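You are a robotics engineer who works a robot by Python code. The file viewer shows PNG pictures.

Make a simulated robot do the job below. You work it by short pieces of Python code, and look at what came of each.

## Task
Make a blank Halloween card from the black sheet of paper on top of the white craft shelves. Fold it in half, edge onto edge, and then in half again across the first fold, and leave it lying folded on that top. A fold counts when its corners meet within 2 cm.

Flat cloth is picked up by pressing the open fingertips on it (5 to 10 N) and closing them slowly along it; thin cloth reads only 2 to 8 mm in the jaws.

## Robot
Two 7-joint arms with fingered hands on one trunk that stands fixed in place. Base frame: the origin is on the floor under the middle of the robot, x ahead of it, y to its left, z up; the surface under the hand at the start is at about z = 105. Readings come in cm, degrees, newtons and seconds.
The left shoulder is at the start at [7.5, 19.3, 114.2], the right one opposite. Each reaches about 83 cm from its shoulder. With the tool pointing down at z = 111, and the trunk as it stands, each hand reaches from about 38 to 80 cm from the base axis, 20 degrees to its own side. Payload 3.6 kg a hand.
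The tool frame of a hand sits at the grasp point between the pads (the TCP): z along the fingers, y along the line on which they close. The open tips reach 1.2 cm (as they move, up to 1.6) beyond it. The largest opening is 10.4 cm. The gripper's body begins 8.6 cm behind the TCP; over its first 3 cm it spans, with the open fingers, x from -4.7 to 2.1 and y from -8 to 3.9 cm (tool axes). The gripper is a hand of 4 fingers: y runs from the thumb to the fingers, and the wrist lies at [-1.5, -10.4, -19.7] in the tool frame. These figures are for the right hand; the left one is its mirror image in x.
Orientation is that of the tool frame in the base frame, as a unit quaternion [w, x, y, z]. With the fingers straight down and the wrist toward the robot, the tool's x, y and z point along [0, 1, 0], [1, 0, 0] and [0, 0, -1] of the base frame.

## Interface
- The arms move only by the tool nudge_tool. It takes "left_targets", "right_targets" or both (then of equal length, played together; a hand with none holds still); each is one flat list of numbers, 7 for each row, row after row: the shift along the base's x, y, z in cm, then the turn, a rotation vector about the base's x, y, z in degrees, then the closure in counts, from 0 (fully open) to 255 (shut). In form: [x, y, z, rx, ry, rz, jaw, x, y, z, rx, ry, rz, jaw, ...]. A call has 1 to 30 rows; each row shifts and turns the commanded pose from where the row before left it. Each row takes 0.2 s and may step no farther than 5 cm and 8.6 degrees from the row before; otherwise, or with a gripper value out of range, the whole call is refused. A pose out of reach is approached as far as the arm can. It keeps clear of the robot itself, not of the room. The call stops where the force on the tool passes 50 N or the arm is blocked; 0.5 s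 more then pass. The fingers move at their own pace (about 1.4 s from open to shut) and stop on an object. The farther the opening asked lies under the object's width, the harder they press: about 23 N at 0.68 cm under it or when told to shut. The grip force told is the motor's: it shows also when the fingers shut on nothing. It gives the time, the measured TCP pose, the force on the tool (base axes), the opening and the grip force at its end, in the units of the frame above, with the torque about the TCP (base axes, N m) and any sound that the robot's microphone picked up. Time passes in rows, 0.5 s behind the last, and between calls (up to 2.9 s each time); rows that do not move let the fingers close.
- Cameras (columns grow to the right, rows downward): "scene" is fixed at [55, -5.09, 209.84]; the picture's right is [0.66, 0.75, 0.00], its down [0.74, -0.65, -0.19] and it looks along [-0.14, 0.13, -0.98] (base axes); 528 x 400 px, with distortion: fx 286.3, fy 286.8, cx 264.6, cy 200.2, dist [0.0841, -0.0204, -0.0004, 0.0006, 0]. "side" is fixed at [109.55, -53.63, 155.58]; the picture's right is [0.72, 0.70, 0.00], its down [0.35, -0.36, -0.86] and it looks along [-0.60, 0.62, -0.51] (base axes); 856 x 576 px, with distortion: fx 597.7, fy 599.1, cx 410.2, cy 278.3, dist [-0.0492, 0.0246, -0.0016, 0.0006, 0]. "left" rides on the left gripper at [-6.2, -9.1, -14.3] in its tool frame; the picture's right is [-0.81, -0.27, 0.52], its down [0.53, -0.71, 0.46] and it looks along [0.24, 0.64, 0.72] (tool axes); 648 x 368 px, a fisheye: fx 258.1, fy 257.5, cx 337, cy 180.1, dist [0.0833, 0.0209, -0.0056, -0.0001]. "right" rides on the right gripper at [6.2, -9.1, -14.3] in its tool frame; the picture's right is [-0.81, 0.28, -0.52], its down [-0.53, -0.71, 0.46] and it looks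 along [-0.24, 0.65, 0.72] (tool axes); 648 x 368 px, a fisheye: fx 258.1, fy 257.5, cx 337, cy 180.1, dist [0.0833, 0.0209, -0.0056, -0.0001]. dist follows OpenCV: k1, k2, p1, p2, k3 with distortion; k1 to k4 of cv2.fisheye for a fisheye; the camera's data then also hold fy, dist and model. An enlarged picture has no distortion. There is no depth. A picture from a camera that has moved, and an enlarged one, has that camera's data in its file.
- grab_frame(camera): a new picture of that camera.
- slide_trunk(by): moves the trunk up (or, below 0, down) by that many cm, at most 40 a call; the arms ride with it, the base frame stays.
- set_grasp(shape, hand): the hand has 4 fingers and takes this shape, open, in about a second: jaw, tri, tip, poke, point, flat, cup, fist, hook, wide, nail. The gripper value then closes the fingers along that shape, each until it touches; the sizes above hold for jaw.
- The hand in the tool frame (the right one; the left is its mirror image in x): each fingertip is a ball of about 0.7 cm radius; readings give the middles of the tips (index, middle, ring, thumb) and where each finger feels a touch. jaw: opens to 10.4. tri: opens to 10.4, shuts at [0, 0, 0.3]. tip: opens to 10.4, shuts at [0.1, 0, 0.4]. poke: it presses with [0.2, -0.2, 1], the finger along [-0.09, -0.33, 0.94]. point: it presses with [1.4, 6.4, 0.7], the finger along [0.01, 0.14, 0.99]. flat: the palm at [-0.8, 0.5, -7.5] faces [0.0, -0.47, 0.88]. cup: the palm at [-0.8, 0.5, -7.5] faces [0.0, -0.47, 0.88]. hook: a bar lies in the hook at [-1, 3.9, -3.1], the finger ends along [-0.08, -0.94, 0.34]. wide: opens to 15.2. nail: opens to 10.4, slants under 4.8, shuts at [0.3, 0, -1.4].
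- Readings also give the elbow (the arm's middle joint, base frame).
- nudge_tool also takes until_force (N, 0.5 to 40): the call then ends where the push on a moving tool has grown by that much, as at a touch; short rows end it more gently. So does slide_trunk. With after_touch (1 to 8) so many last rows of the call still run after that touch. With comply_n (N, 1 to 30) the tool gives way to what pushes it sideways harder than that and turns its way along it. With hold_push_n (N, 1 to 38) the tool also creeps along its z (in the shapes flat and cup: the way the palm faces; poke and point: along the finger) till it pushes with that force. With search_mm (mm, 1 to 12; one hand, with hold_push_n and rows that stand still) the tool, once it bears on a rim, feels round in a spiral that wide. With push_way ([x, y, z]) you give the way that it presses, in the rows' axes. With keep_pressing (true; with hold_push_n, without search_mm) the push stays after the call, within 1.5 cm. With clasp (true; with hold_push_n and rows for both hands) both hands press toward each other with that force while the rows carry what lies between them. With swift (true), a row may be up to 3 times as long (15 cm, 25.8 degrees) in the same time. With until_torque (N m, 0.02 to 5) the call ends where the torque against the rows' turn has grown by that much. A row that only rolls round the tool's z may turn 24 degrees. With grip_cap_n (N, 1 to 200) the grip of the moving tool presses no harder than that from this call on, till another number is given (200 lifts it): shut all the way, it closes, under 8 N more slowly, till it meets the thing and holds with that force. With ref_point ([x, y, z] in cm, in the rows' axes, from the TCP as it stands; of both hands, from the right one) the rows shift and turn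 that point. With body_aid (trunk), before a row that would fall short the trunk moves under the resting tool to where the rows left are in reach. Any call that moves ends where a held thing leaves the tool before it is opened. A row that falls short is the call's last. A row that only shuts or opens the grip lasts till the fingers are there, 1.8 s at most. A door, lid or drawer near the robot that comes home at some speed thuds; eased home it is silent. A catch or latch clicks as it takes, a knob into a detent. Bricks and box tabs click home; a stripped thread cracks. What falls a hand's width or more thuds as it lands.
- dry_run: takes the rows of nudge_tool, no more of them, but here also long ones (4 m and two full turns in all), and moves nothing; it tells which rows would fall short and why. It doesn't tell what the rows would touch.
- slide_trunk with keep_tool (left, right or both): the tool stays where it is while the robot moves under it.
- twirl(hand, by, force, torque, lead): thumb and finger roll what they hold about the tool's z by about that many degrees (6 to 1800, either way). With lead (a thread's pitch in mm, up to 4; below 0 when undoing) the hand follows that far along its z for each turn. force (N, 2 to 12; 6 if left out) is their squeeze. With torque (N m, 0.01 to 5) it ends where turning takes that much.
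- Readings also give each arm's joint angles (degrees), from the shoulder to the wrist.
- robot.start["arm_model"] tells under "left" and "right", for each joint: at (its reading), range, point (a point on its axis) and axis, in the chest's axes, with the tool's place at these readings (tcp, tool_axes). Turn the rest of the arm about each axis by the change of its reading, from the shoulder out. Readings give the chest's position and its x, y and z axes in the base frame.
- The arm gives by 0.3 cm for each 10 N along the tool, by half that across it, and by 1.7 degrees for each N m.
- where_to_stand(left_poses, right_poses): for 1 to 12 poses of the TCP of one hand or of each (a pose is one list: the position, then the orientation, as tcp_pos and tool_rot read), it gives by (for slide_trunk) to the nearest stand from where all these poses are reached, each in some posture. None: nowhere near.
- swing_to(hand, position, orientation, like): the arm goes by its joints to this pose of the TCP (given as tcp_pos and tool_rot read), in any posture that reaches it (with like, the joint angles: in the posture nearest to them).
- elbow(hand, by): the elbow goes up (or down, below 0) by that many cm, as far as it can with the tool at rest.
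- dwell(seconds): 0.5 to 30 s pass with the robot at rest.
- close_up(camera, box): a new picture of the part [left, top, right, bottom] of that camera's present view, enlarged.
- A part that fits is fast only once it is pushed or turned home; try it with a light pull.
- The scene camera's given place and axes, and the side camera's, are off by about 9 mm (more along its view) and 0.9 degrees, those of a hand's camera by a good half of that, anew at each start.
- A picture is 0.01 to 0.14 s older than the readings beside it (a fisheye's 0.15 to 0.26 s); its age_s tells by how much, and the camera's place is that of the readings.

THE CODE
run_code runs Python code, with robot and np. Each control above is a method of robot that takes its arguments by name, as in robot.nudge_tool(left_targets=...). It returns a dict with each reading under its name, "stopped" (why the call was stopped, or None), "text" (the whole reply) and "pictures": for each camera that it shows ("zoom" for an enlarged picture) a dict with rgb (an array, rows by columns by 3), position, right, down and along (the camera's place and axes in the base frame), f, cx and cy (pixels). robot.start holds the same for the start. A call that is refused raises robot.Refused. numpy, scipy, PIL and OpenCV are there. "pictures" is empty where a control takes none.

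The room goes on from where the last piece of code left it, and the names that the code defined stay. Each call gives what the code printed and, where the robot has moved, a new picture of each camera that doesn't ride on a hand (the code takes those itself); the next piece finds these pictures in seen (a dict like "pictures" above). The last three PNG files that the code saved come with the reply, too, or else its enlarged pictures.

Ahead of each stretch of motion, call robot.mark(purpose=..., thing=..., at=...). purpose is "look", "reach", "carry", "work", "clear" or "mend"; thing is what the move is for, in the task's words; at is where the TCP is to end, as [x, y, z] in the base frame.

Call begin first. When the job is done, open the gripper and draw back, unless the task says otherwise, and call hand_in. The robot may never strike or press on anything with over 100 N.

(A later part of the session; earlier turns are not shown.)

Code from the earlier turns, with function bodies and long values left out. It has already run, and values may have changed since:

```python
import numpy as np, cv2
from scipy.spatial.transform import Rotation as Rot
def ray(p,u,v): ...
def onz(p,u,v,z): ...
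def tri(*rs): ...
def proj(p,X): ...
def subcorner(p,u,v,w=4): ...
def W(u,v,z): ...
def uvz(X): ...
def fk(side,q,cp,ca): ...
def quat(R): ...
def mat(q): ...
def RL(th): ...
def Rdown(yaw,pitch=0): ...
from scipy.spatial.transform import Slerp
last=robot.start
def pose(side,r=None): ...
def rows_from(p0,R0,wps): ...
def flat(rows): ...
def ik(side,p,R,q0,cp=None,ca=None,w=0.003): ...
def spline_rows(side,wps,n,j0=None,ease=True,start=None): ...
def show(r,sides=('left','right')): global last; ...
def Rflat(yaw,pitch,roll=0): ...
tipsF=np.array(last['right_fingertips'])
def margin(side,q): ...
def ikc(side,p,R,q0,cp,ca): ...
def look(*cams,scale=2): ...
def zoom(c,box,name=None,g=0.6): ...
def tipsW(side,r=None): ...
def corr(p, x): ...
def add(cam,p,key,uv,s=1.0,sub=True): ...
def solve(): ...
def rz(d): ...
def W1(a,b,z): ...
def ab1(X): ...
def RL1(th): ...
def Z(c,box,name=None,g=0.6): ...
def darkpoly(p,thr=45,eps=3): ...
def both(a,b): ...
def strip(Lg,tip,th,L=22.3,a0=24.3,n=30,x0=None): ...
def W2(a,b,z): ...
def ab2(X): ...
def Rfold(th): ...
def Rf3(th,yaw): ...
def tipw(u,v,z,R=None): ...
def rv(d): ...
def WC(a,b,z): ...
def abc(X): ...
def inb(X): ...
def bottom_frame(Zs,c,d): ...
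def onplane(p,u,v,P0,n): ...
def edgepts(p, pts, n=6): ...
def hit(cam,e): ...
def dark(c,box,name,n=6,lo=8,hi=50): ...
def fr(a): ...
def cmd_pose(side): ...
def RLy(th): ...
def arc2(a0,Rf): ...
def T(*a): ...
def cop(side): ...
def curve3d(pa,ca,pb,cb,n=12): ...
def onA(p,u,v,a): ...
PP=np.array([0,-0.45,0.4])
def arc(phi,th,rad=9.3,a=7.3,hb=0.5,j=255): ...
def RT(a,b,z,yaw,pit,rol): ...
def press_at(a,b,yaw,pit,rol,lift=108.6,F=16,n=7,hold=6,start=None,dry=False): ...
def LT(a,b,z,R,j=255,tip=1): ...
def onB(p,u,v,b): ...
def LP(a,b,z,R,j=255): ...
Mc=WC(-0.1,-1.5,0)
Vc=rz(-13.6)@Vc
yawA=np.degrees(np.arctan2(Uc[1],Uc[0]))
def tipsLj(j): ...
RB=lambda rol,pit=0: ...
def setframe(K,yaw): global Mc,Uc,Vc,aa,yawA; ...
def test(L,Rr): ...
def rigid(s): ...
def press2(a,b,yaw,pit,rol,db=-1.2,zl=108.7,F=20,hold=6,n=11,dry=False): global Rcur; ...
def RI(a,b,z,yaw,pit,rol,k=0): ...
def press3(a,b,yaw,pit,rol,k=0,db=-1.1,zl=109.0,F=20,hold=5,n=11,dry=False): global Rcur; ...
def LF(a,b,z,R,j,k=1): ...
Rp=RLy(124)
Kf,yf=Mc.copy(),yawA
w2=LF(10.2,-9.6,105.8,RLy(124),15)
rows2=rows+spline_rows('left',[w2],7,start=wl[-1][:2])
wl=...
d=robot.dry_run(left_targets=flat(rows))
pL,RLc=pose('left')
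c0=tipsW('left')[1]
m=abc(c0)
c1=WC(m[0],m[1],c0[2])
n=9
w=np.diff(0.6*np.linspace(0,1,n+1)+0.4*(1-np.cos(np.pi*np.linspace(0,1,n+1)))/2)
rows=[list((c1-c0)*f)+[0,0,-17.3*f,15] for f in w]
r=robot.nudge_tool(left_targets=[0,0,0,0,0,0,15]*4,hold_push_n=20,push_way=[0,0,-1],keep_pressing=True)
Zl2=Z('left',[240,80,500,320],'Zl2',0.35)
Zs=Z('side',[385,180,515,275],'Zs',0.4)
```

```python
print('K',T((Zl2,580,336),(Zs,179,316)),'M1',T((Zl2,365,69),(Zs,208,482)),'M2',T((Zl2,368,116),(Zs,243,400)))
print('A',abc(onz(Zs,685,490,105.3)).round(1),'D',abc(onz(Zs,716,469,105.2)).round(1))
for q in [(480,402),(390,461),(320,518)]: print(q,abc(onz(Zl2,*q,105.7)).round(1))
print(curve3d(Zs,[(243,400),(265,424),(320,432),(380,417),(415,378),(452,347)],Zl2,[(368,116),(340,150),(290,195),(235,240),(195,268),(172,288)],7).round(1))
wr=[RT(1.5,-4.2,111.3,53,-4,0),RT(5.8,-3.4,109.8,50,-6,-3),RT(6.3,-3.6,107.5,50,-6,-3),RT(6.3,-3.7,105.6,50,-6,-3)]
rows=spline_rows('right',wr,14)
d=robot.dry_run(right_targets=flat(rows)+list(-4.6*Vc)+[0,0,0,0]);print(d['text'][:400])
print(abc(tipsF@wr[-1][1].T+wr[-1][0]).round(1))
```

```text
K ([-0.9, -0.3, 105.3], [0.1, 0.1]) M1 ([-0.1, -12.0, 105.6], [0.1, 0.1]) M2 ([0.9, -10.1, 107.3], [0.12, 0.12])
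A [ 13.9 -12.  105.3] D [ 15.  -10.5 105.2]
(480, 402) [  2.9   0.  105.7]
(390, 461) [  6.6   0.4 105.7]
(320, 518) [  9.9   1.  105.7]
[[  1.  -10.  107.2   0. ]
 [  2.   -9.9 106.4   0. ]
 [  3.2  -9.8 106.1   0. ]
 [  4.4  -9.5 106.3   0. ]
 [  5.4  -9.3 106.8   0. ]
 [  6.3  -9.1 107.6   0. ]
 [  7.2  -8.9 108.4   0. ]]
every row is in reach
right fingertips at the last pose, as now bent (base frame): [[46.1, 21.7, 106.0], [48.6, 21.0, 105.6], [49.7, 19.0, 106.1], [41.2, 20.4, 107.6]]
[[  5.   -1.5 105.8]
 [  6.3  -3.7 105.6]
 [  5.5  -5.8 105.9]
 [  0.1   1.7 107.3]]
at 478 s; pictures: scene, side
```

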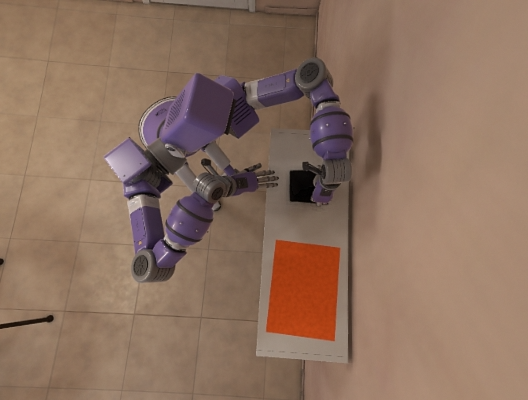

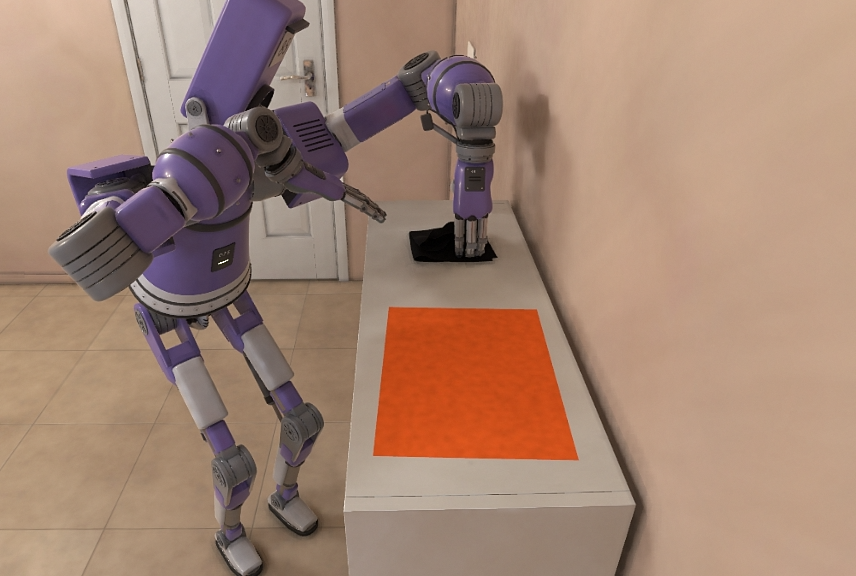

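```python
setframe(WC(-0.9,-0.7,0),48)
wr=[RT(1.5,-4.0,111.3,54,-4,0),RT(5.6,-3.1,109.8,52,-6,-3),RT(6.0,-3.3,107.5,52,-6,-3),RT(6.0,-3.5,105.6,52,-6,-3)]
rows=spline_rows('right',wr,14)
d=robot.dry_run(right_targets=flat(rows)+list(-4.6*Vc)+[0,0,0,0]);print(d['text'][:100])
robot.mark(purpose='reach',thing='black sheet: top of the flap',at=wr[-1][0].round(1).tolist())
r=robot.nudge_tool(right_targets=flat(rows));Rcur=wr[-1][1]
r=robot.nudge_tool(right_targets=[0,0,0,0,0,0,0]*3,hold_push_n=10,push_way=[0,0,-1],keep_pressing=True);show(r)
print(abc(tipsW('right')).round(1).tolist(),abc(cop('right')).round(1),abc(tipsW('left')).round(1).tolist())
Zl2=Z('left',[240,80,500,320],'Zl2',0.35)
Zs=Z('side',[395,195,515,275],'Zs',0.4)
Zr=Z('right',[280,60,500,220],'Zr',0.4)
```

```text
every row is in reach
right fingertips at the last pose, as now bent (base frame): [[45.7, 21.1, 106
t 483.2 stopped None
left tcp uvz [ 16.71  14.07 109.03] F [-1.9, 2.4, 20.7] T [-0.33, -0.68, 0.05] gap 9.54 grip 0.0 q [-14.7, 135.3, 56.9, 90.0, 120.3, -86.9, -9.3] elbow [ -9.66   9.93 128.85]
   tips [[21.21, 13.27, 105.66], [21.28, 14.89, 105.73], [21.61, 16.66, 106.04], [11.77, 14.35, 111.95]]
right tcp uvz [ 14.94   0.67 102.23] F [-1.1, -0.6, 3.2] T [0.33, -0.23, 0.04] gap 0.01 grip 0.1 q [131.4, 10.6, -84.5, 121.4, -117.3, 71.7, -115.7] elbow [ 41.12 -26.82 119.58]
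   tips [[12.8, 9.75, 105.92], [14.93, 11.1, 105.96], [17.16, 10.36, 105.94], [10.24, 5.31, 107.38]]
  | left_mean force: [-1.87, 2.63, 20.41]
  | left_still pressing with: 20
  | right_mean force: [-1.15, -0.69, 4.72]
  | right_still pressing with: 10
  | right joints allow a turn about the tool's z of: [110.0, -30.0]
  | chest position: [5.85, -0.09, 114.41]
[[5.2, -1.2, 105.9], [6.5, -3.4, 106.0], [5.7, -5.6, 105.9], [0.8, 1.4, 107.4]] [  7.5  -1.3 105. ] [[8.6, -9.7, 105.7], [10.2, -9.8, 105.7], [12.0, -10.1, 106.0], [9.8, -0.2, 112.0]]
at 483 s; pictures: scene, side, Zl2.png, Zs.png, Zr.png
```

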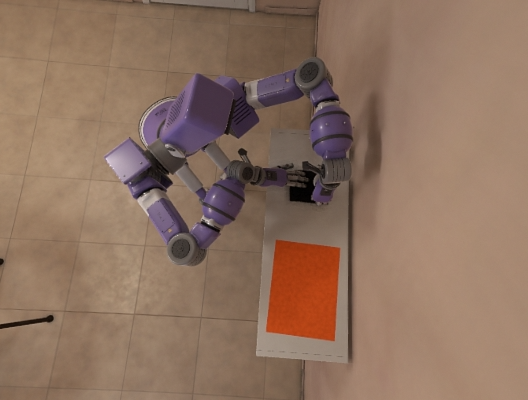

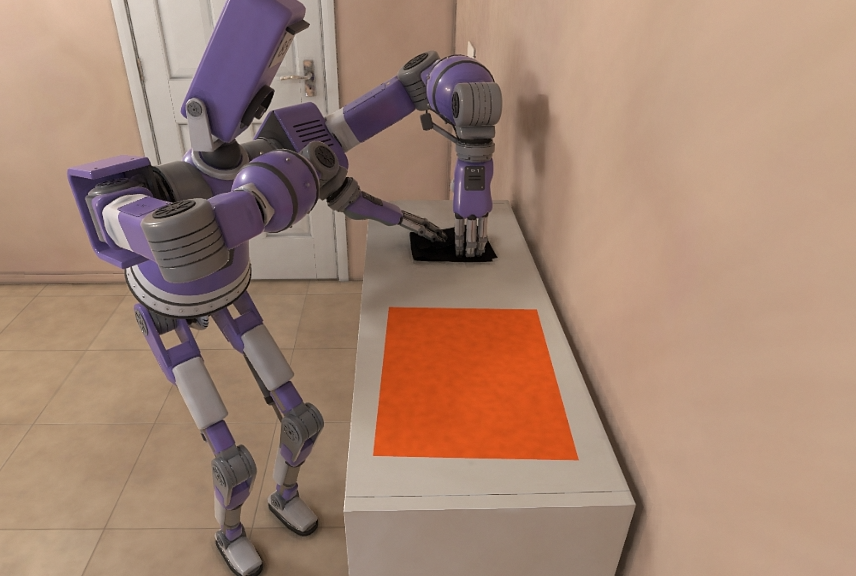

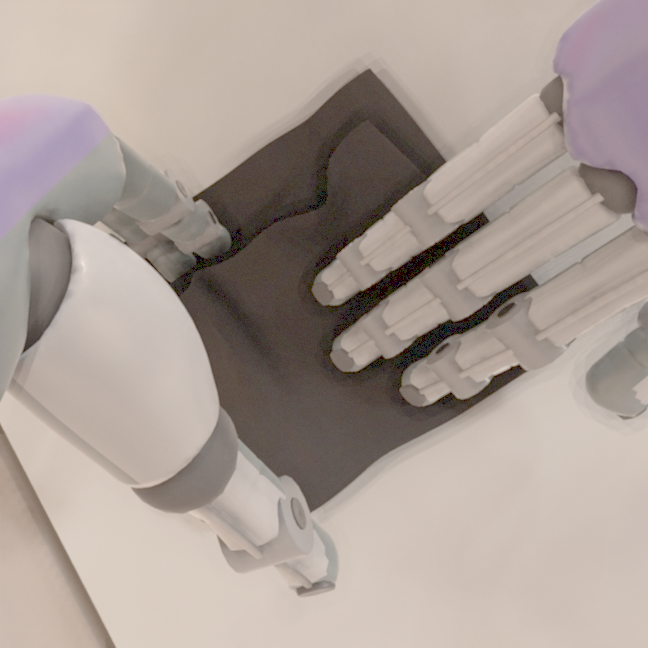

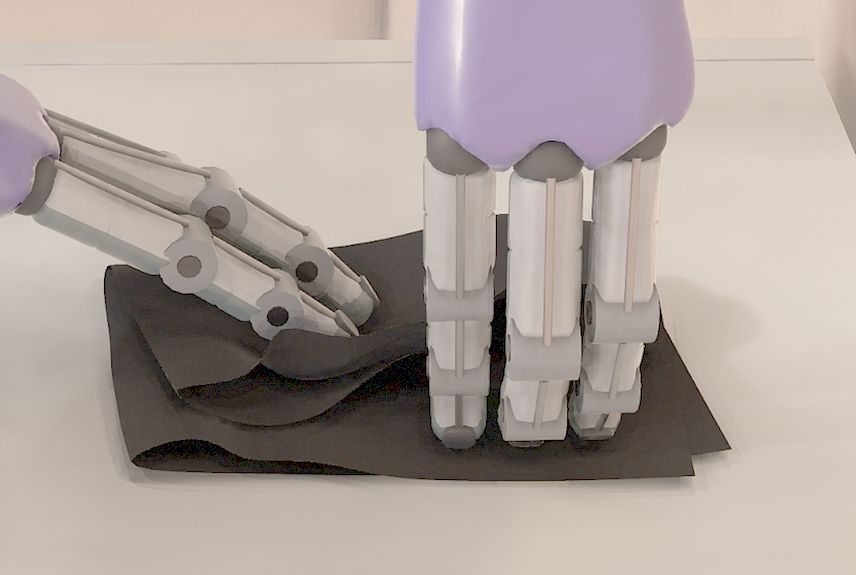

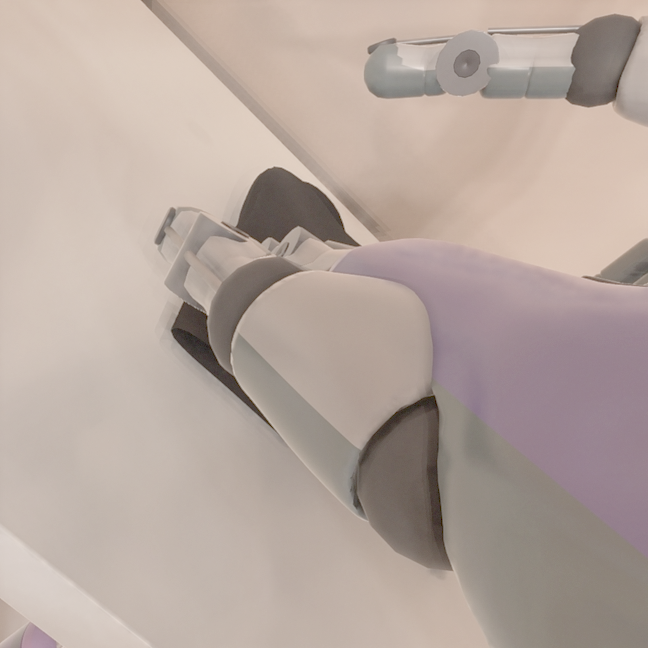

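```python
print(onB(Zs,425,352,-8.9).round(1),onB(Zs,425,325,-8.7).round(1))
rows=[list(-s*Vc)+[0,0,0,0] for s in (0.2,0.4,0.5,0.5,0.45,0.3)]
robot.mark(purpose='work',thing='black sheet: draw the flap past the edge to widen the crease',at=(pose('right')[0]-4.3*Vc).round(1).tolist())
r=robot.nudge_tool(right_targets=flat(rows),hold_push_n=13,push_way=[0,0,-1],keep_pressing=True);show(r)
print(abc(tipsW('right')).round(1).tolist(),abc(cop('right')).round(1),abc(tipsW('left')).round(1).tolist())
Zl2=Z('left',[240,80,500,320],'Zl2',0.35)
Zs=Z('side',[395,195,515,275],'Zs',0.4)
Zr=Z('right',[280,60,500,220],'Zr',0.4)
```

```text
[  7.6  -8.9 107.2] [  7.6  -8.7 107.8]
t 484.9 stopped None
left tcp uvz [ 16.79  14.1  109.19] F [1.2, 2.5, 20.5] T [-0.48, -0.85, 0.12] gap 9.62 grip 0.0 q [-14.7, 135.2, 57.0, 89.9, 120.3, -86.7, -9.3] elbow [ -9.66   9.93 128.85]
   tips [[21.45, 13.26, 105.91], [21.7, 14.97, 105.84], [21.71, 16.7, 106.25], [11.82, 14.38, 112.07]]
right tcp uvz [ 17.     0.88 102.07] F [-5.6, 2.9, 13.1] T [0.89, -0.87, 0.71] gap 0.01 grip 0.1 q [129.9, 14.8, -85.1, 122.3, -119.0, 68.4, -119.4] elbow [ 42.89 -28.66 118.72]
   tips [[14.51, 9.91, 105.9], [16.75, 11.28, 105.92], [19.02, 10.42, 106.1], [12.14, 5.22, 107.34]]
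  | left_still pressing with: 20
  | right_still pressing with: 13
  | right joints allow a turn about the tool's z of: [130.0, -30.0]
  | chest position: [5.66, 0.03, 114.37]
[[5.3, -2.9, 105.9], [6.7, -5.2, 105.9], [5.8, -7.4, 106.1], [0.7, -0.5, 107.3]] [  5.4  -4.3 105. ] [[8.6, -9.9, 105.9], [10.3, -10.2, 105.8], [12.0, -10.2, 106.2], [9.8, -0.3, 112.1]]
at 485 s; pictures: scene, side, Zl2.png, Zs.png, Zr.png
```

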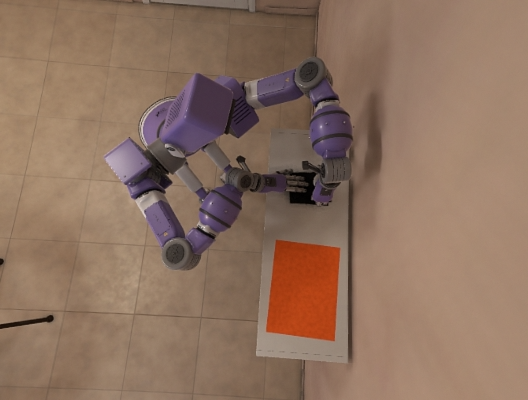

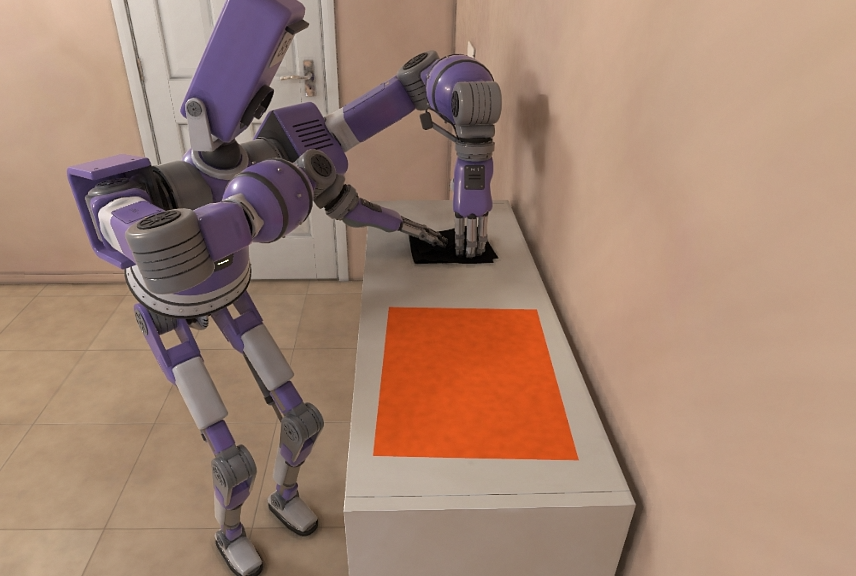

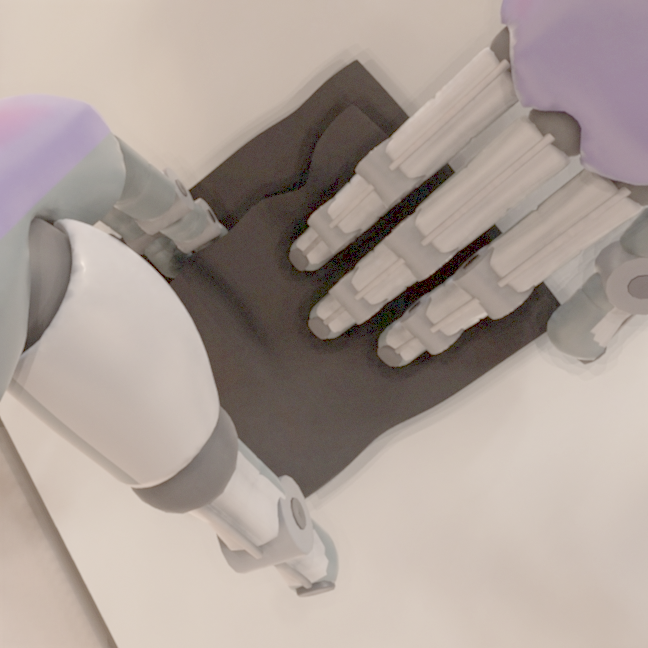

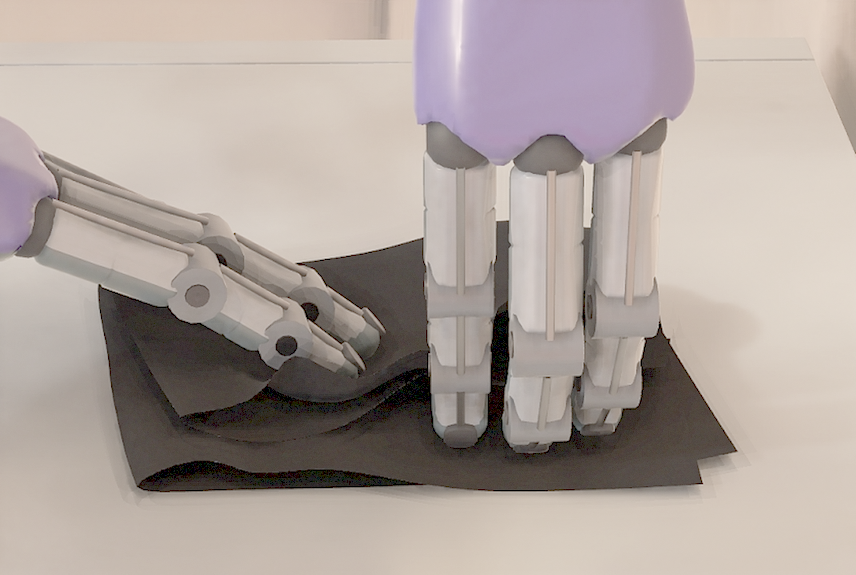

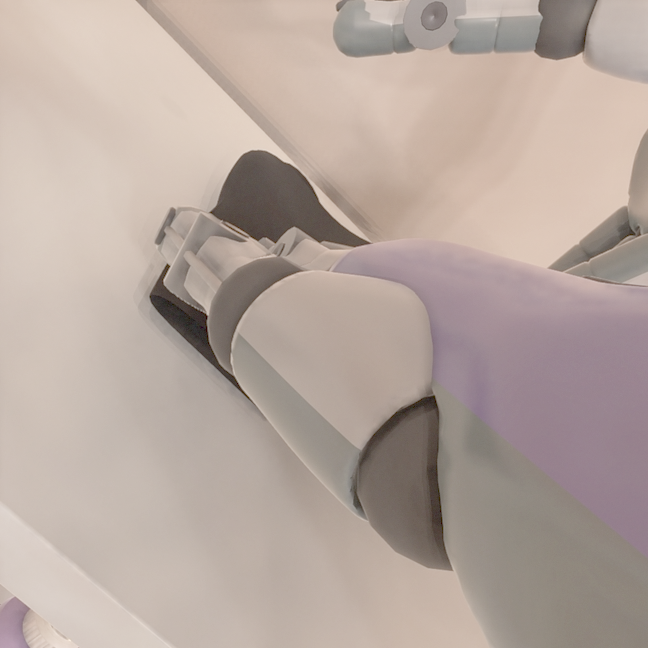

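```python
pc,_=cmd_pose('right');pc=pc+[0,0,0.65];pr,_=pose('right');print(pc-pr)
wps=[(pr+[0,0,1.5],Rcur,0),RT(4.8,-5.4,109.8,54,-5,0),RT(-0.6,-7.8,110.6,60,-3,6),RT(-2.2,-9.2,108.2,62,-4,9),RT(-1.6,-9.4,106.5,62,-4,9)]
rows=spline_rows('right',wps,16,start=(pc,Rcur))
d=robot.dry_run(right_targets=flat(rows));print(d['text'][:300])
if d['text'].startswith('every'):
    robot.mark(purpose='mend',thing='black sheet: go to the gap between flap and base',at=wps[-1][0].round(1).tolist())
    r=robot.nudge_tool(right_targets=flat(rows));show(r);Rcur=wps[-1][1]
    print(abc(tipsW('right')).round(1).tolist(),abc(tipsW('left')).round(1).tolist())
    Zl2=Z('left',[240,60,500,320],'Zl2',0.35)
    Zs=Z('side',[385,195,515,280],'Zs',0.4)
    Zr=Z('right',[260,20,480,180],'Zr',0.4)
```

```text
[ 0.41 -0.36 -0.59]
every row is in reach
right fingertips at the last pose, as now bent (base frame): [[41.0, 14.1, 107.2], [43.6, 14.0, 106.7], [45.0, 12.0, 106.5], [36.9, 11.5, 109.6]]
t 489.3 stopped None
left tcp uvz [ 17.06  14.13 109.15] F [2.8, -2.1, 19.4] T [-0.57, -0.8, 0.05] gap 9.45 grip 0.0 q [-14.7, 135.3, 57.1, 89.7, 120.5, -86.6, -9.5] elbow [ -9.56  10.27 128.94]
   tips [[21.64, 13.35, 105.97], [21.66, 15.03, 105.81], [21.99, 16.7, 106.2], [12.09, 14.44, 112.02]]
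right tcp uvz [ 21.8   -7.39 103.93] F [-0.1, 0.2, 0.9] T [-0.01, 0.05, 0.03] gap 0.01 grip 0.0 q [123.7, 35.5, -73.8, 127.5, -92.9, 63.9, -142.7] elbow [ 47.24 -38.94 115.48]
   tips [[18.68, 1.53, 107.15], [20.63, 3.15, 106.5], [23.01, 2.83, 106.49], [17.39, -3.07, 109.6]]
  | left_still pressing with: 20
  | right joints allow a turn about the tool's z of: [340.0, -20.0]
  | chest position: [5.83, 0.02, 114.32]
[[-3.1, -7.0, 107.2], [-1.5, -9.0, 106.5], [-1.9, -11.3, 106.5], [-7.7, -5.7, 109.6]] [[8.7, -10.1, 106.0], [10.3, -10.1, 105.8], [12.0, -10.5, 106.2], [9.9, -0.6, 112.0]]
at 489 s; pictures: scene, side, Zl2.png, Zs.png, Zr.png
```

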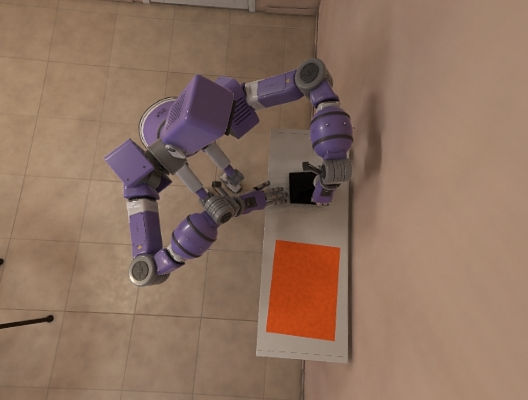

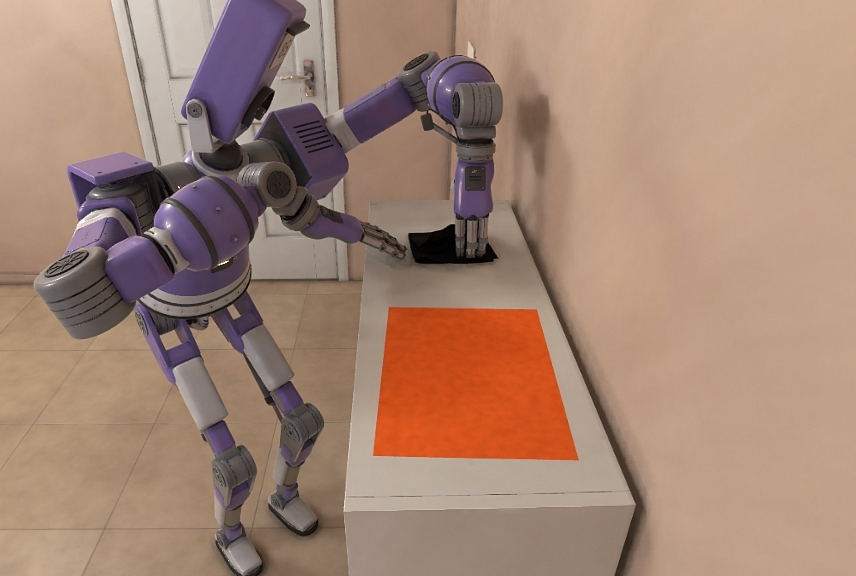

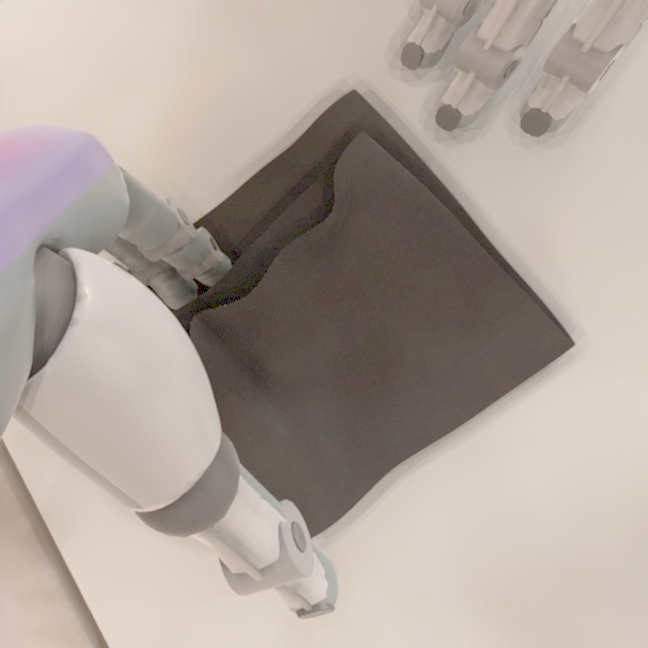

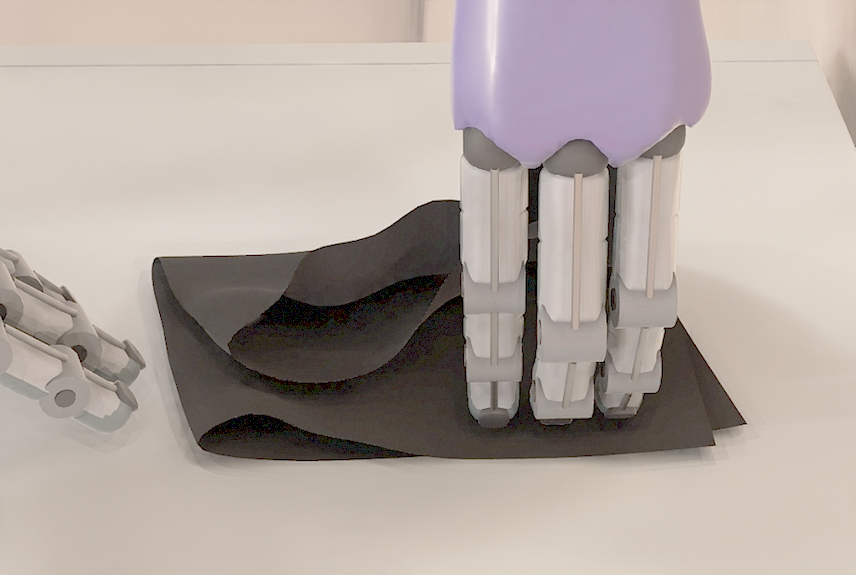

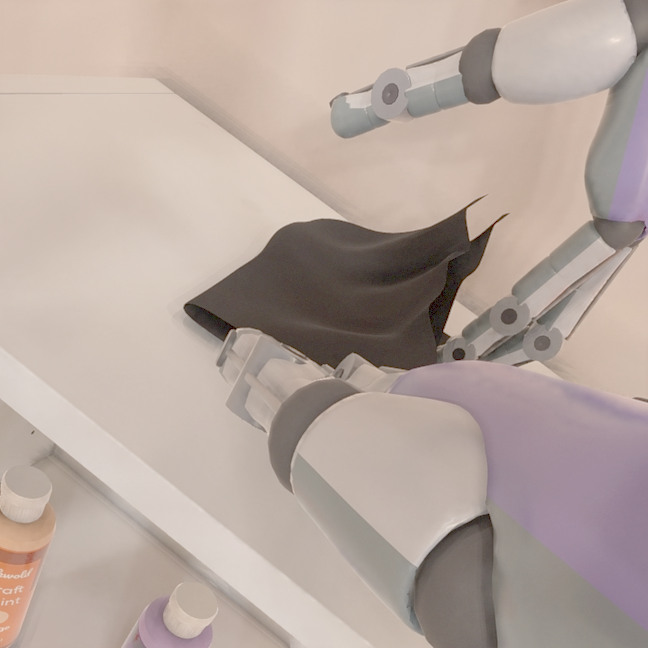

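```python
print('K',T((Zl2,575,344),(Zs,152,262),(Zr,183,308)),'M1',T((Zl2,355,89),(Zs,198,443)),'M2',T((Zl2,361,130),(Zs,229,347)))
print('A',abc(onz(Zs,716,445,105.3)).round(1),'D',abc(onz(Zs,748,424,105.2)).round(1))
print('flap crease');print(curve3d(Zl2,[(361,130),(420,182),(470,240),(520,292)],Zs,[(233,356),(229,347),(205,325),(180,297),(165,272),(157,259)],6).round(1))
print('base crease');print(curve3d(Zl2,[(355,89),(420,158),(470,222),(520,280)],Zs,[(198,443),(185,412),(168,350),(156,295),(152,262)],6).round(1))
print('C',T((Zr,487,195),(Zs,540,150)))
```

```text
K ([-0.2, -0.7, 105.6], [0.21, 0.09, 0.15]) M1 ([0.1, -12.1, 105.8], [0.13, 0.13]) M2 ([1.1, -10.3, 107.6], [0.14, 0.14])
A [ 14.1 -12.5 105.3] D [ 15.3 -11.2 105.2]
flap crease
[[  1.  -10.2 107.8   0. ]
 [  0.7  -8.7 107.5   0. ]
 [  0.5  -7.3 107.2   0. ]
 [  0.4  -5.9 106.8   0. ]
 [  0.3  -4.4 106.5   0. ]
 [  0.1  -2.9 106.2   0. ]]
base crease
[[  0.1 -12.  106.2   0. ]
 [ -0.1 -10.1 106.1   0. ]
 [ -0.1  -8.3 106.2   0. ]
 [ -0.2  -6.6 105.9   0. ]
 [ -0.2  -4.9 105.8   0. ]
 [ -0.2  -3.2 105.8   0. ]]
C ([9.8, -7.7, 112.3], [0.33, 0.33])
at 489 s; pictures: none, as the robot has not moved
```

```python
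setframe(WC(-0.1,-0.7,0),49.5)
wps=[RT(0.6,-8.5,106.3,63,-5,5),RT(2.8,-8.3,106.2,63,-5,6),RT(4.4,-7.8,105.9,63,-4,9)]
rows=spline_rows('right',wps,11)
d=robot.dry_run(right_targets=flat(rows));print(d['text'][:300])
if d['text'].startswith('every'):
    robot.mark(purpose='mend',thing='black sheet: pin the base from inside',at=wps[-1][0].round(1).tolist())
    r=robot.nudge_tool(right_targets=flat(rows),until_force=6);show(r,('right',));Rcur=wps[-1][1]
    if r['stopped'] is None:
        r=robot.nudge_tool(right_targets=[0,0,0,0,0,0,0]*5,hold_push_n=20,push_way=[0,0,-1],keep_pressing=True);show(r)
    print(abc(tipsW('right')).round(1).tolist(),abc(cop('right')).round(1))
    Zl2=Z('left',[240,60,500,320],'Zl2',0.35)
    Zs=Z('side',[385,195,515,280],'Zs',0.4)
    Zr=Z('right',[260,20,480,180],'Zr',0.4)
```

```text
every row is in reach
right fingertips at the last pose, as now bent (base frame): [[44.7, 19.0, 106.9], [47.1, 18.9, 106.2], [48.8, 17.2, 106.2], [40.7, 16.4, 109.3]]
t 492.5 stopped None
right tcp uvz [ 21.43  -1.31 103.66] F [-0.4, 0.6, -0.6] T [-0.02, 0.03, 0.01] gap 9.59 grip 0.1 q [122.8, 25.6, -75.4, 114.7, -94.2, 63.1, -148.1] elbow [ 45.53 -33.96 114.88]
   tips [[18.1, 7.52, 106.92], [20.01, 9.19, 106.26], [22.39, 8.93, 106.25], [16.93, 2.88, 109.35]]
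  | left_still pressing with: 20
  | right joints allow a turn about the tool's z of: [140.0, -10.0]
  | chest position: [5.84, 0.03, 114.32]
t 494.0 stopped None
left tcp uvz [ 17.04  14.13 109.06] F [4.1, -1.1, 20.4] T [-0.56, -0.94, 0.02] gap 9.63 grip 0.0 q [-14.6, 135.3, 57.1, 89.9, 120.3, -86.5, -9.2] elbow [ -9.56  10.27 128.94]
   tips [[21.41, 13.29, 105.88], [21.65, 15.05, 105.73], [21.98, 16.72, 106.13], [12.08, 14.42, 111.93]]
right tcp uvz [ 21.4   -1.14 102.21] F [0.0, -1.5, 12.5] T [1.07, -0.78, 0.02] gap 0.0 grip 0.1 q [120.3, 27.0, -76.2, 116.9, -98.5, 60.2, -147.4] elbow [ 45.84 -34.3  113.92]
   tips [[18.1, 7.55, 105.96], [19.9, 9.43, 105.57], [22.19, 9.15, 105.56], [16.92, 2.79, 108.1]]
  | left_mean force: [3.35, -0.38, 19.18]
  | left_still pressing with: 20
  | right_mean force: [-1.14, -2.64, 7.41]
  | right_still pressing with: 20
  | right joints allow a turn about the tool's z of: [150.0, -10.0]
  | chest position: [5.72, -0.21, 114.27]
[[2.9, -5.9, 106.0], [4.7, -7.7, 105.6], [4.3, -10.0, 105.6], [-1.9, -4.5, 108.1]] [  4.3  -8.2 105. ]
at 494 s; pictures: scene, side, Zl2.png, Zs.png, Zr.png
```

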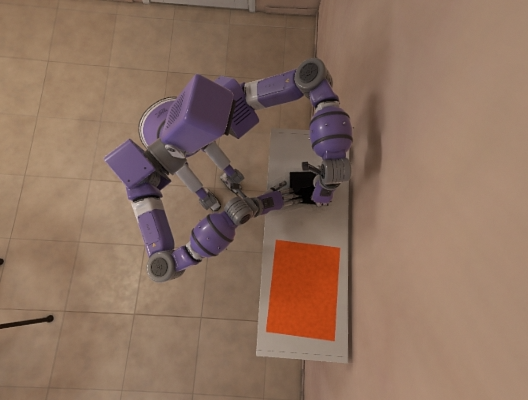

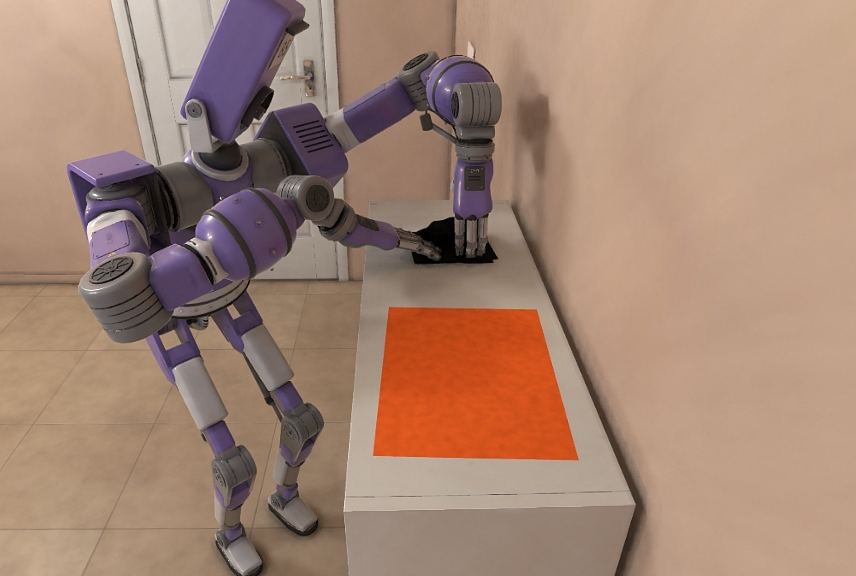

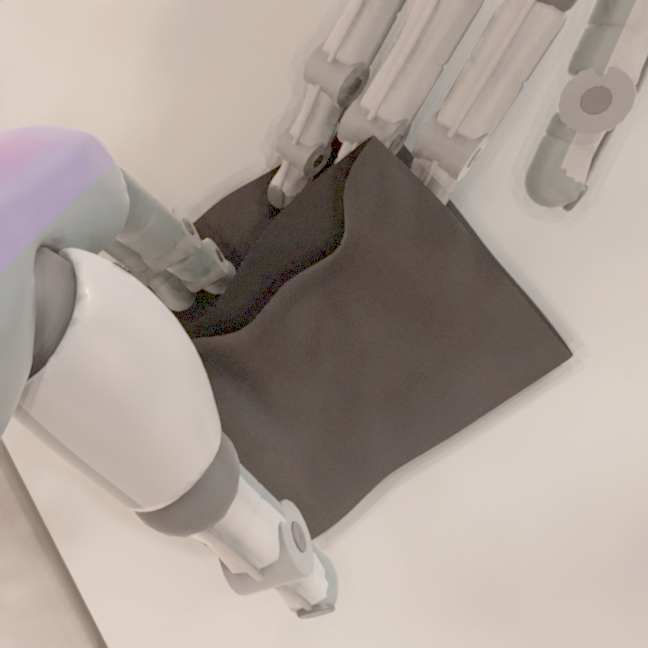

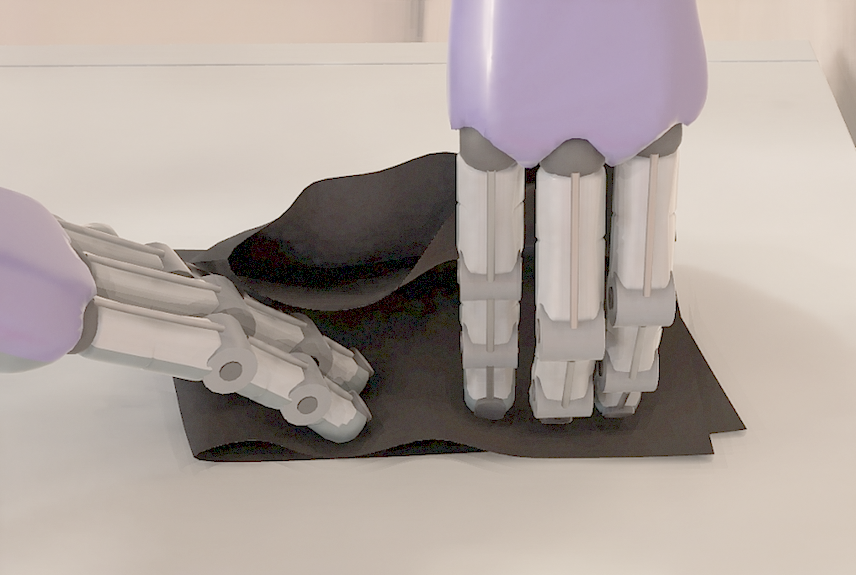

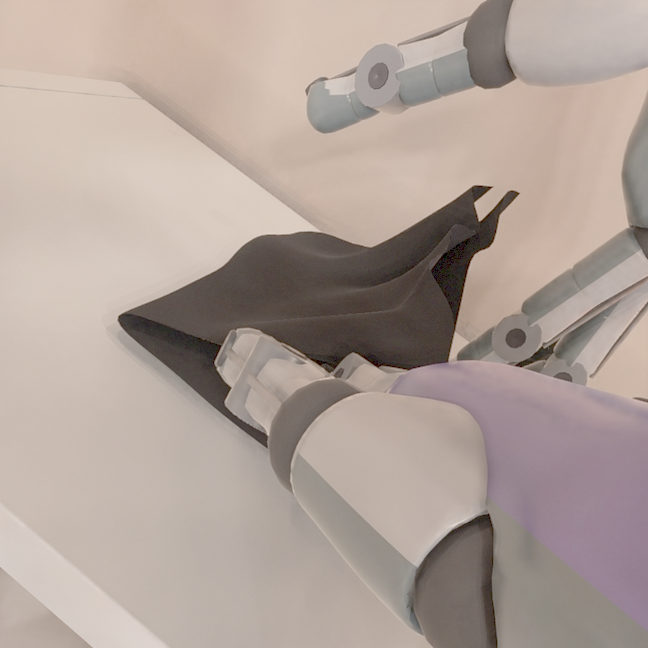

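```python
print('outer');print(curve3d(Zs,[(228,262),(270,225),(310,185),(380,173),(430,154),(456,153)],Zl2,[(372,137),(347,180),(343,240),(320,262),(280,287),(245,328),(195,337)],7).round(1))
print('inner');print(curve3d(Zs,[(228,262),(260,300),(340,310),(385,298),(420,275),(456,260)],Zl2,[(372,137),(320,175),(260,240),(225,290),(200,320),(185,335)],7).round(1))
for q in [(493,187),(518,193)]: print([onA(Zr,*q,a).round(1).tolist() for a in (12,13,14)])
print([onA(Zr,*q,8.7).round(1).tolist() for q in [(460,226),(420,265),(370,285),(310,287),(240,255)]])
print('K',T((Zl2,573,354),(Zr,118,319)),'M1',abc(onz(Zs,194,456,105.3)).round(1),'A',abc(onz(Zs,714,454,105.3)).round(1),'D',abc(onz(Zs,747,429,105.2)).round(1))
```

```text
outer
[[  1.2  -8.6 109.6   0. ]
 [  2.1  -8.1 110.2   0. ]
 [  3.1  -7.1 110.6   0. ]
 [  4.1  -6.6 110.9   0. ]
 [  5.3  -6.6 111.1   0. ]
 [  6.4  -6.4 111.4   0. ]
 [  7.6  -6.6 111.6   0. ]]
inner
[[  1.1  -8.7 109.7   0. ]
 [  1.9  -9.  108.8   0. ]
 [  2.9  -9.1 108.5   0. ]
 [  4.1  -9.  108.3   0. ]
 [  5.3  -8.8 108.4   0. ]
 [  6.3  -8.4 108.8   0. ]
 [  7.4  -8.  109.1   0. ]]
[[12.0, -6.7, 112.5], [13.0, -6.6, 112.4], [14.0, -6.6, 112.3]]
[[12.0, -7.5, 112.8], [13.0, -7.5, 112.7], [14.0, -7.5, 112.6]]
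[[8.7, -6.6, 111.5], [8.7, -6.3, 109.8], [8.7, -5.1, 108.3], [8.7, -3.2, 106.9], [8.7, -0.1, 106.4]]
K ([0.1, 0.2, 105.8], [0.17, 0.17]) M1 [ -0.  -11.3 105.3] A [ 13.8 -12.6 105.3] D [ 15.  -11.2 105.2]
at 494 s; pictures: none, as the robot has not moved
```

```python
pcl,RLc=cmd_pose('left');pL,_=pose('left');print(pcl-pL,abc(pL))
Rg=rz(-2)@RLy(130)
pe=LP(8.9,-5.3,108.3,Rg)[0]
js=[15,40,75,110,145,180,210,235,255,255]
zs=[0.0,0.1,0.25,0.45,0.62,0.78,0.9,0.97,1,1]
p1=pL+[0,0,0.75]
sl=Slerp([0,1],Rot.from_matrix([RLc,Rg]))
w=[(p1+(pe-p1)*s,sl([s]).as_matrix()[0],j) for s,j in zip(zs,js)]
print([round(float((tipsLj(j)@R.T+p)[1,2]),1) for p,R,j in w])
rows=rows_from(pL+[0,0,-0.45],RLc,w)
d=robot.dry_run(left_targets=flat(rows));print(d['text'][:300])
robot.mark(purpose='reach',thing='black sheet: edge of the flap',at=pe.round(1).tolist())
r=robot.nudge_tool(left_targets=flat(rows),grip_cap_n=8);show(r)
pL,RLc=pose('left');print('pinch',abc(pL+RLc@PP).round(2),last['left_fingertips'])
Zl2=Z('left',[230,70,520,350],'Zl2',0.35)
Zs=Z('side',[385,195,515,280],'Zs',0.4)
Zr=Z('right',[260,20,480,180],'Zr',0.4)
```

```text
[-0.38  0.32 -1.09] [  9.48  -5.06 109.06]
[106.5, 106.6, 106.7, 106.7, 106.8, 107.0, 107.1, 107.3, 107.6, 107.6]
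every row is in reach
left fingertips at the last pose, as now bent (base frame): [[50.6, 20.8, 103.9], [51.8, 22.0, 103.7], [53.2, 23.1, 104.0], [45.1, 26.8, 111.5]]
t 497.3 stopped None
left tcp uvz [ 17.59  13.7  107.75] F [0.0, 0.6, 0.0] T [0.04, 0.03, 0.0] gap 0.02 grip 8.0 q [-18.3, 143.1, 54.6, 83.2, 122.4, -92.1, -7.3] elbow [ -5.24   9.59 129.49]
   tips [[17.59, 12.98, 107.34], [17.34, 14.87, 107.33], [17.49, 16.55, 107.67], [16.68, 13.72, 108.06]]
right tcp uvz [ 21.42  -0.9  102.32] F [0.4, -0.6, 21.4] T [1.67, -1.33, 0.02] gap 0.0 grip 0.1 q [119.5, 27.7, -76.1, 117.9, -100.5, 58.6, -147.2] elbow [ 46.35 -34.85 113.4 ]
   tips [[18.12, 7.65, 106.39], [19.89, 9.38, 105.77], [22.31, 9.13, 105.69], [16.96, 2.81, 108.36]]
  | right_still pressing with: 20
  | right_touch: [-, [-1.19, 10.55, -1.34], -, -]
  | left joints allow a turn about the tool's z of: [40.0, -60.0]
  | chest position: [5.91, 0.02, 114.23]
pinch [  9.04  -4.99 107.75] [[-0.72, 0.28, 0.31], [1.17, 0.09, 0.47], [2.85, -0.03, 0.1], [0.02, -0.89, 0.38]]
at 497 s; pictures: scene, side, Zl2.png, Zs.png, Zr.png
```

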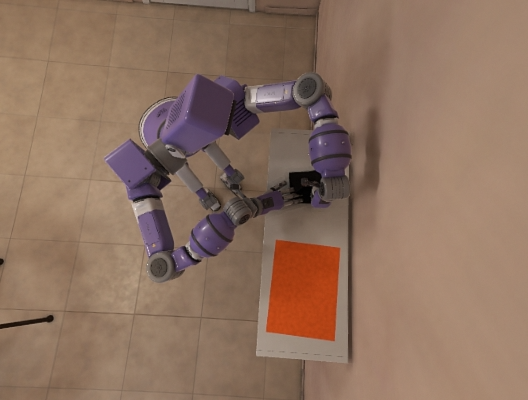

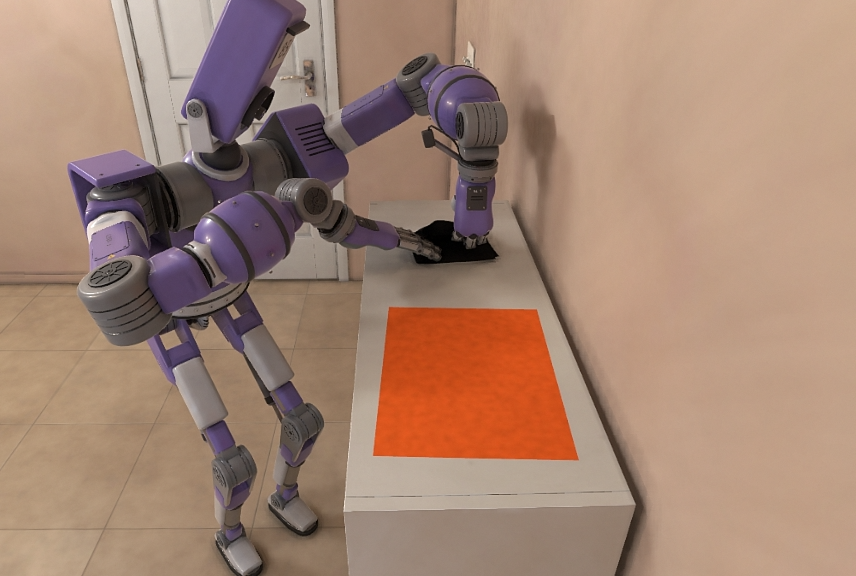

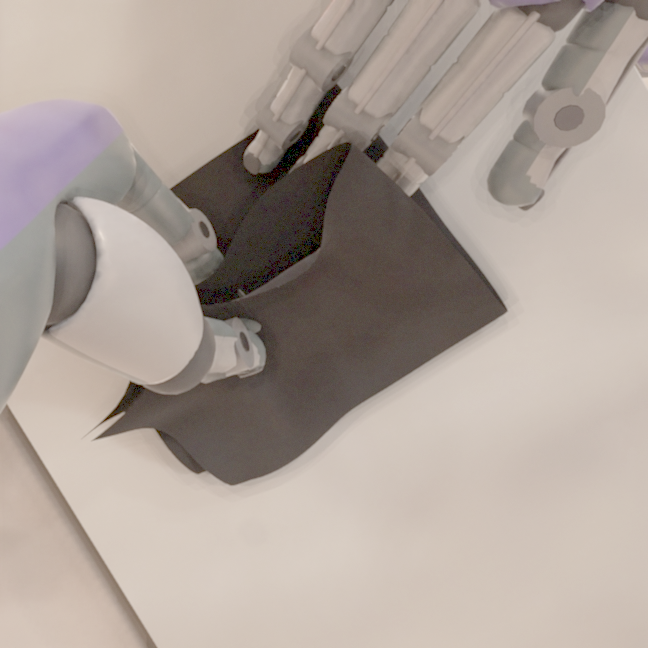

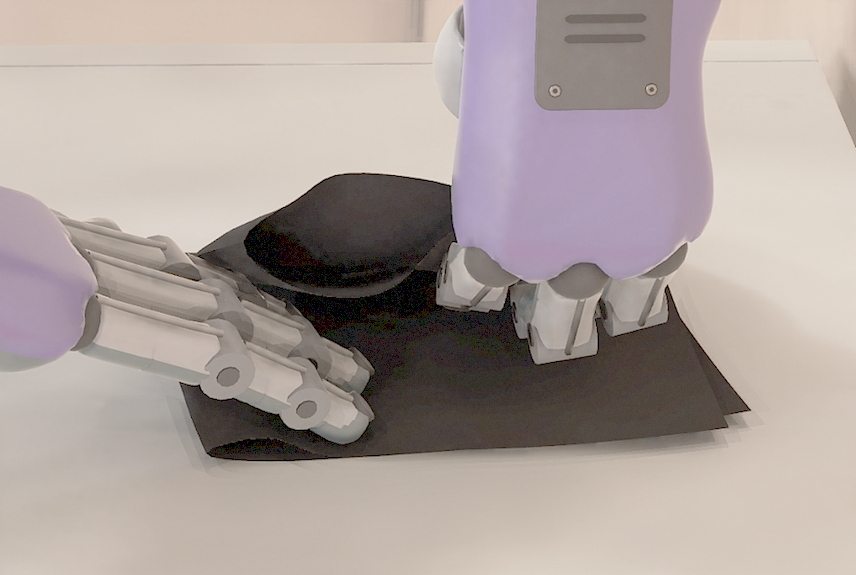

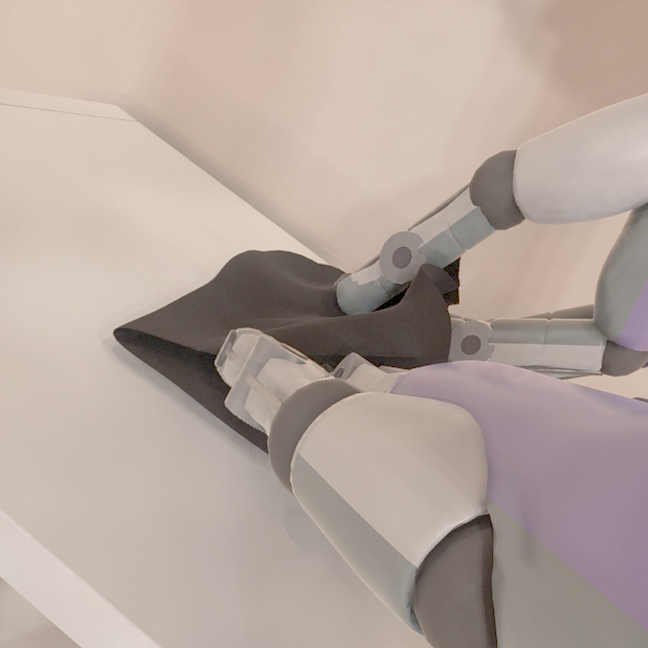

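```python
print('outer');print(curve3d(Zs,[(245,245),(290,205),(335,175),(400,176),(452,185)],Zl2,[(350,142),(328,200),(321,250),(285,272),(245,293),(203,305)],6).round(1))
print('inner');print(curve3d(Zs,[(245,245),(270,280),(340,297),(400,285),(430,255),(452,232)],Zl2,[(350,142),(300,167),(255,205),(228,250),(215,275),(200,288)],6).round(1))
print('K',T((Zl2,508,311),(Zr,113,332)),'M1',abc(onz(Zs,207,454,105.3)).round(1),'A',abc(onz(Zs,728,428,105.5)).round(1),'D',abc(onz(Zs,751,410,105.4)).round(1))
for q in [(198,474),(232,485),(290,462),(350,410),(430,360)]: print(q,abc(onz(Zl2,*q,105.8)).round(1))
```

```text
outer
[[  1.6  -8.3 110.    0. ]
 [  2.7  -7.6 110.5   0. ]
 [  3.8  -6.5 110.7   0. ]
 [  5.   -6.5 111.    0. ]
 [  6.2  -6.6 111.    0. ]
 [  7.5  -6.9 110.8   0. ]]
inner
[[  1.6  -8.5 110.1   0. ]
 [  2.5  -8.7 109.    0. ]
 [  3.8  -8.8 108.7   0. ]
 [  5.1  -8.6 108.6   0. ]
 [  6.4  -8.1 108.9   0. ]
 [  7.4  -7.5 109.7   0. ]]
K ([-0.1, -0.0, 105.9], [0.19, 0.19]) M1 [  0.3 -11.3 105.3] A [ 14.4 -11.6 105.5] D [ 15.3 -10.5 105.4]
(198, 474) [ 14.6  -0.4 105.8]
(232, 485) [ 13.6   0.8 105.8]
(290, 462) [ 10.7   1.2 105.8]
(350, 410) [  7.1   0.5 105.8]
(430, 360) [  3.3   0.4 105.8]
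at 497 s; pictures: none, as the robot has not moved
```

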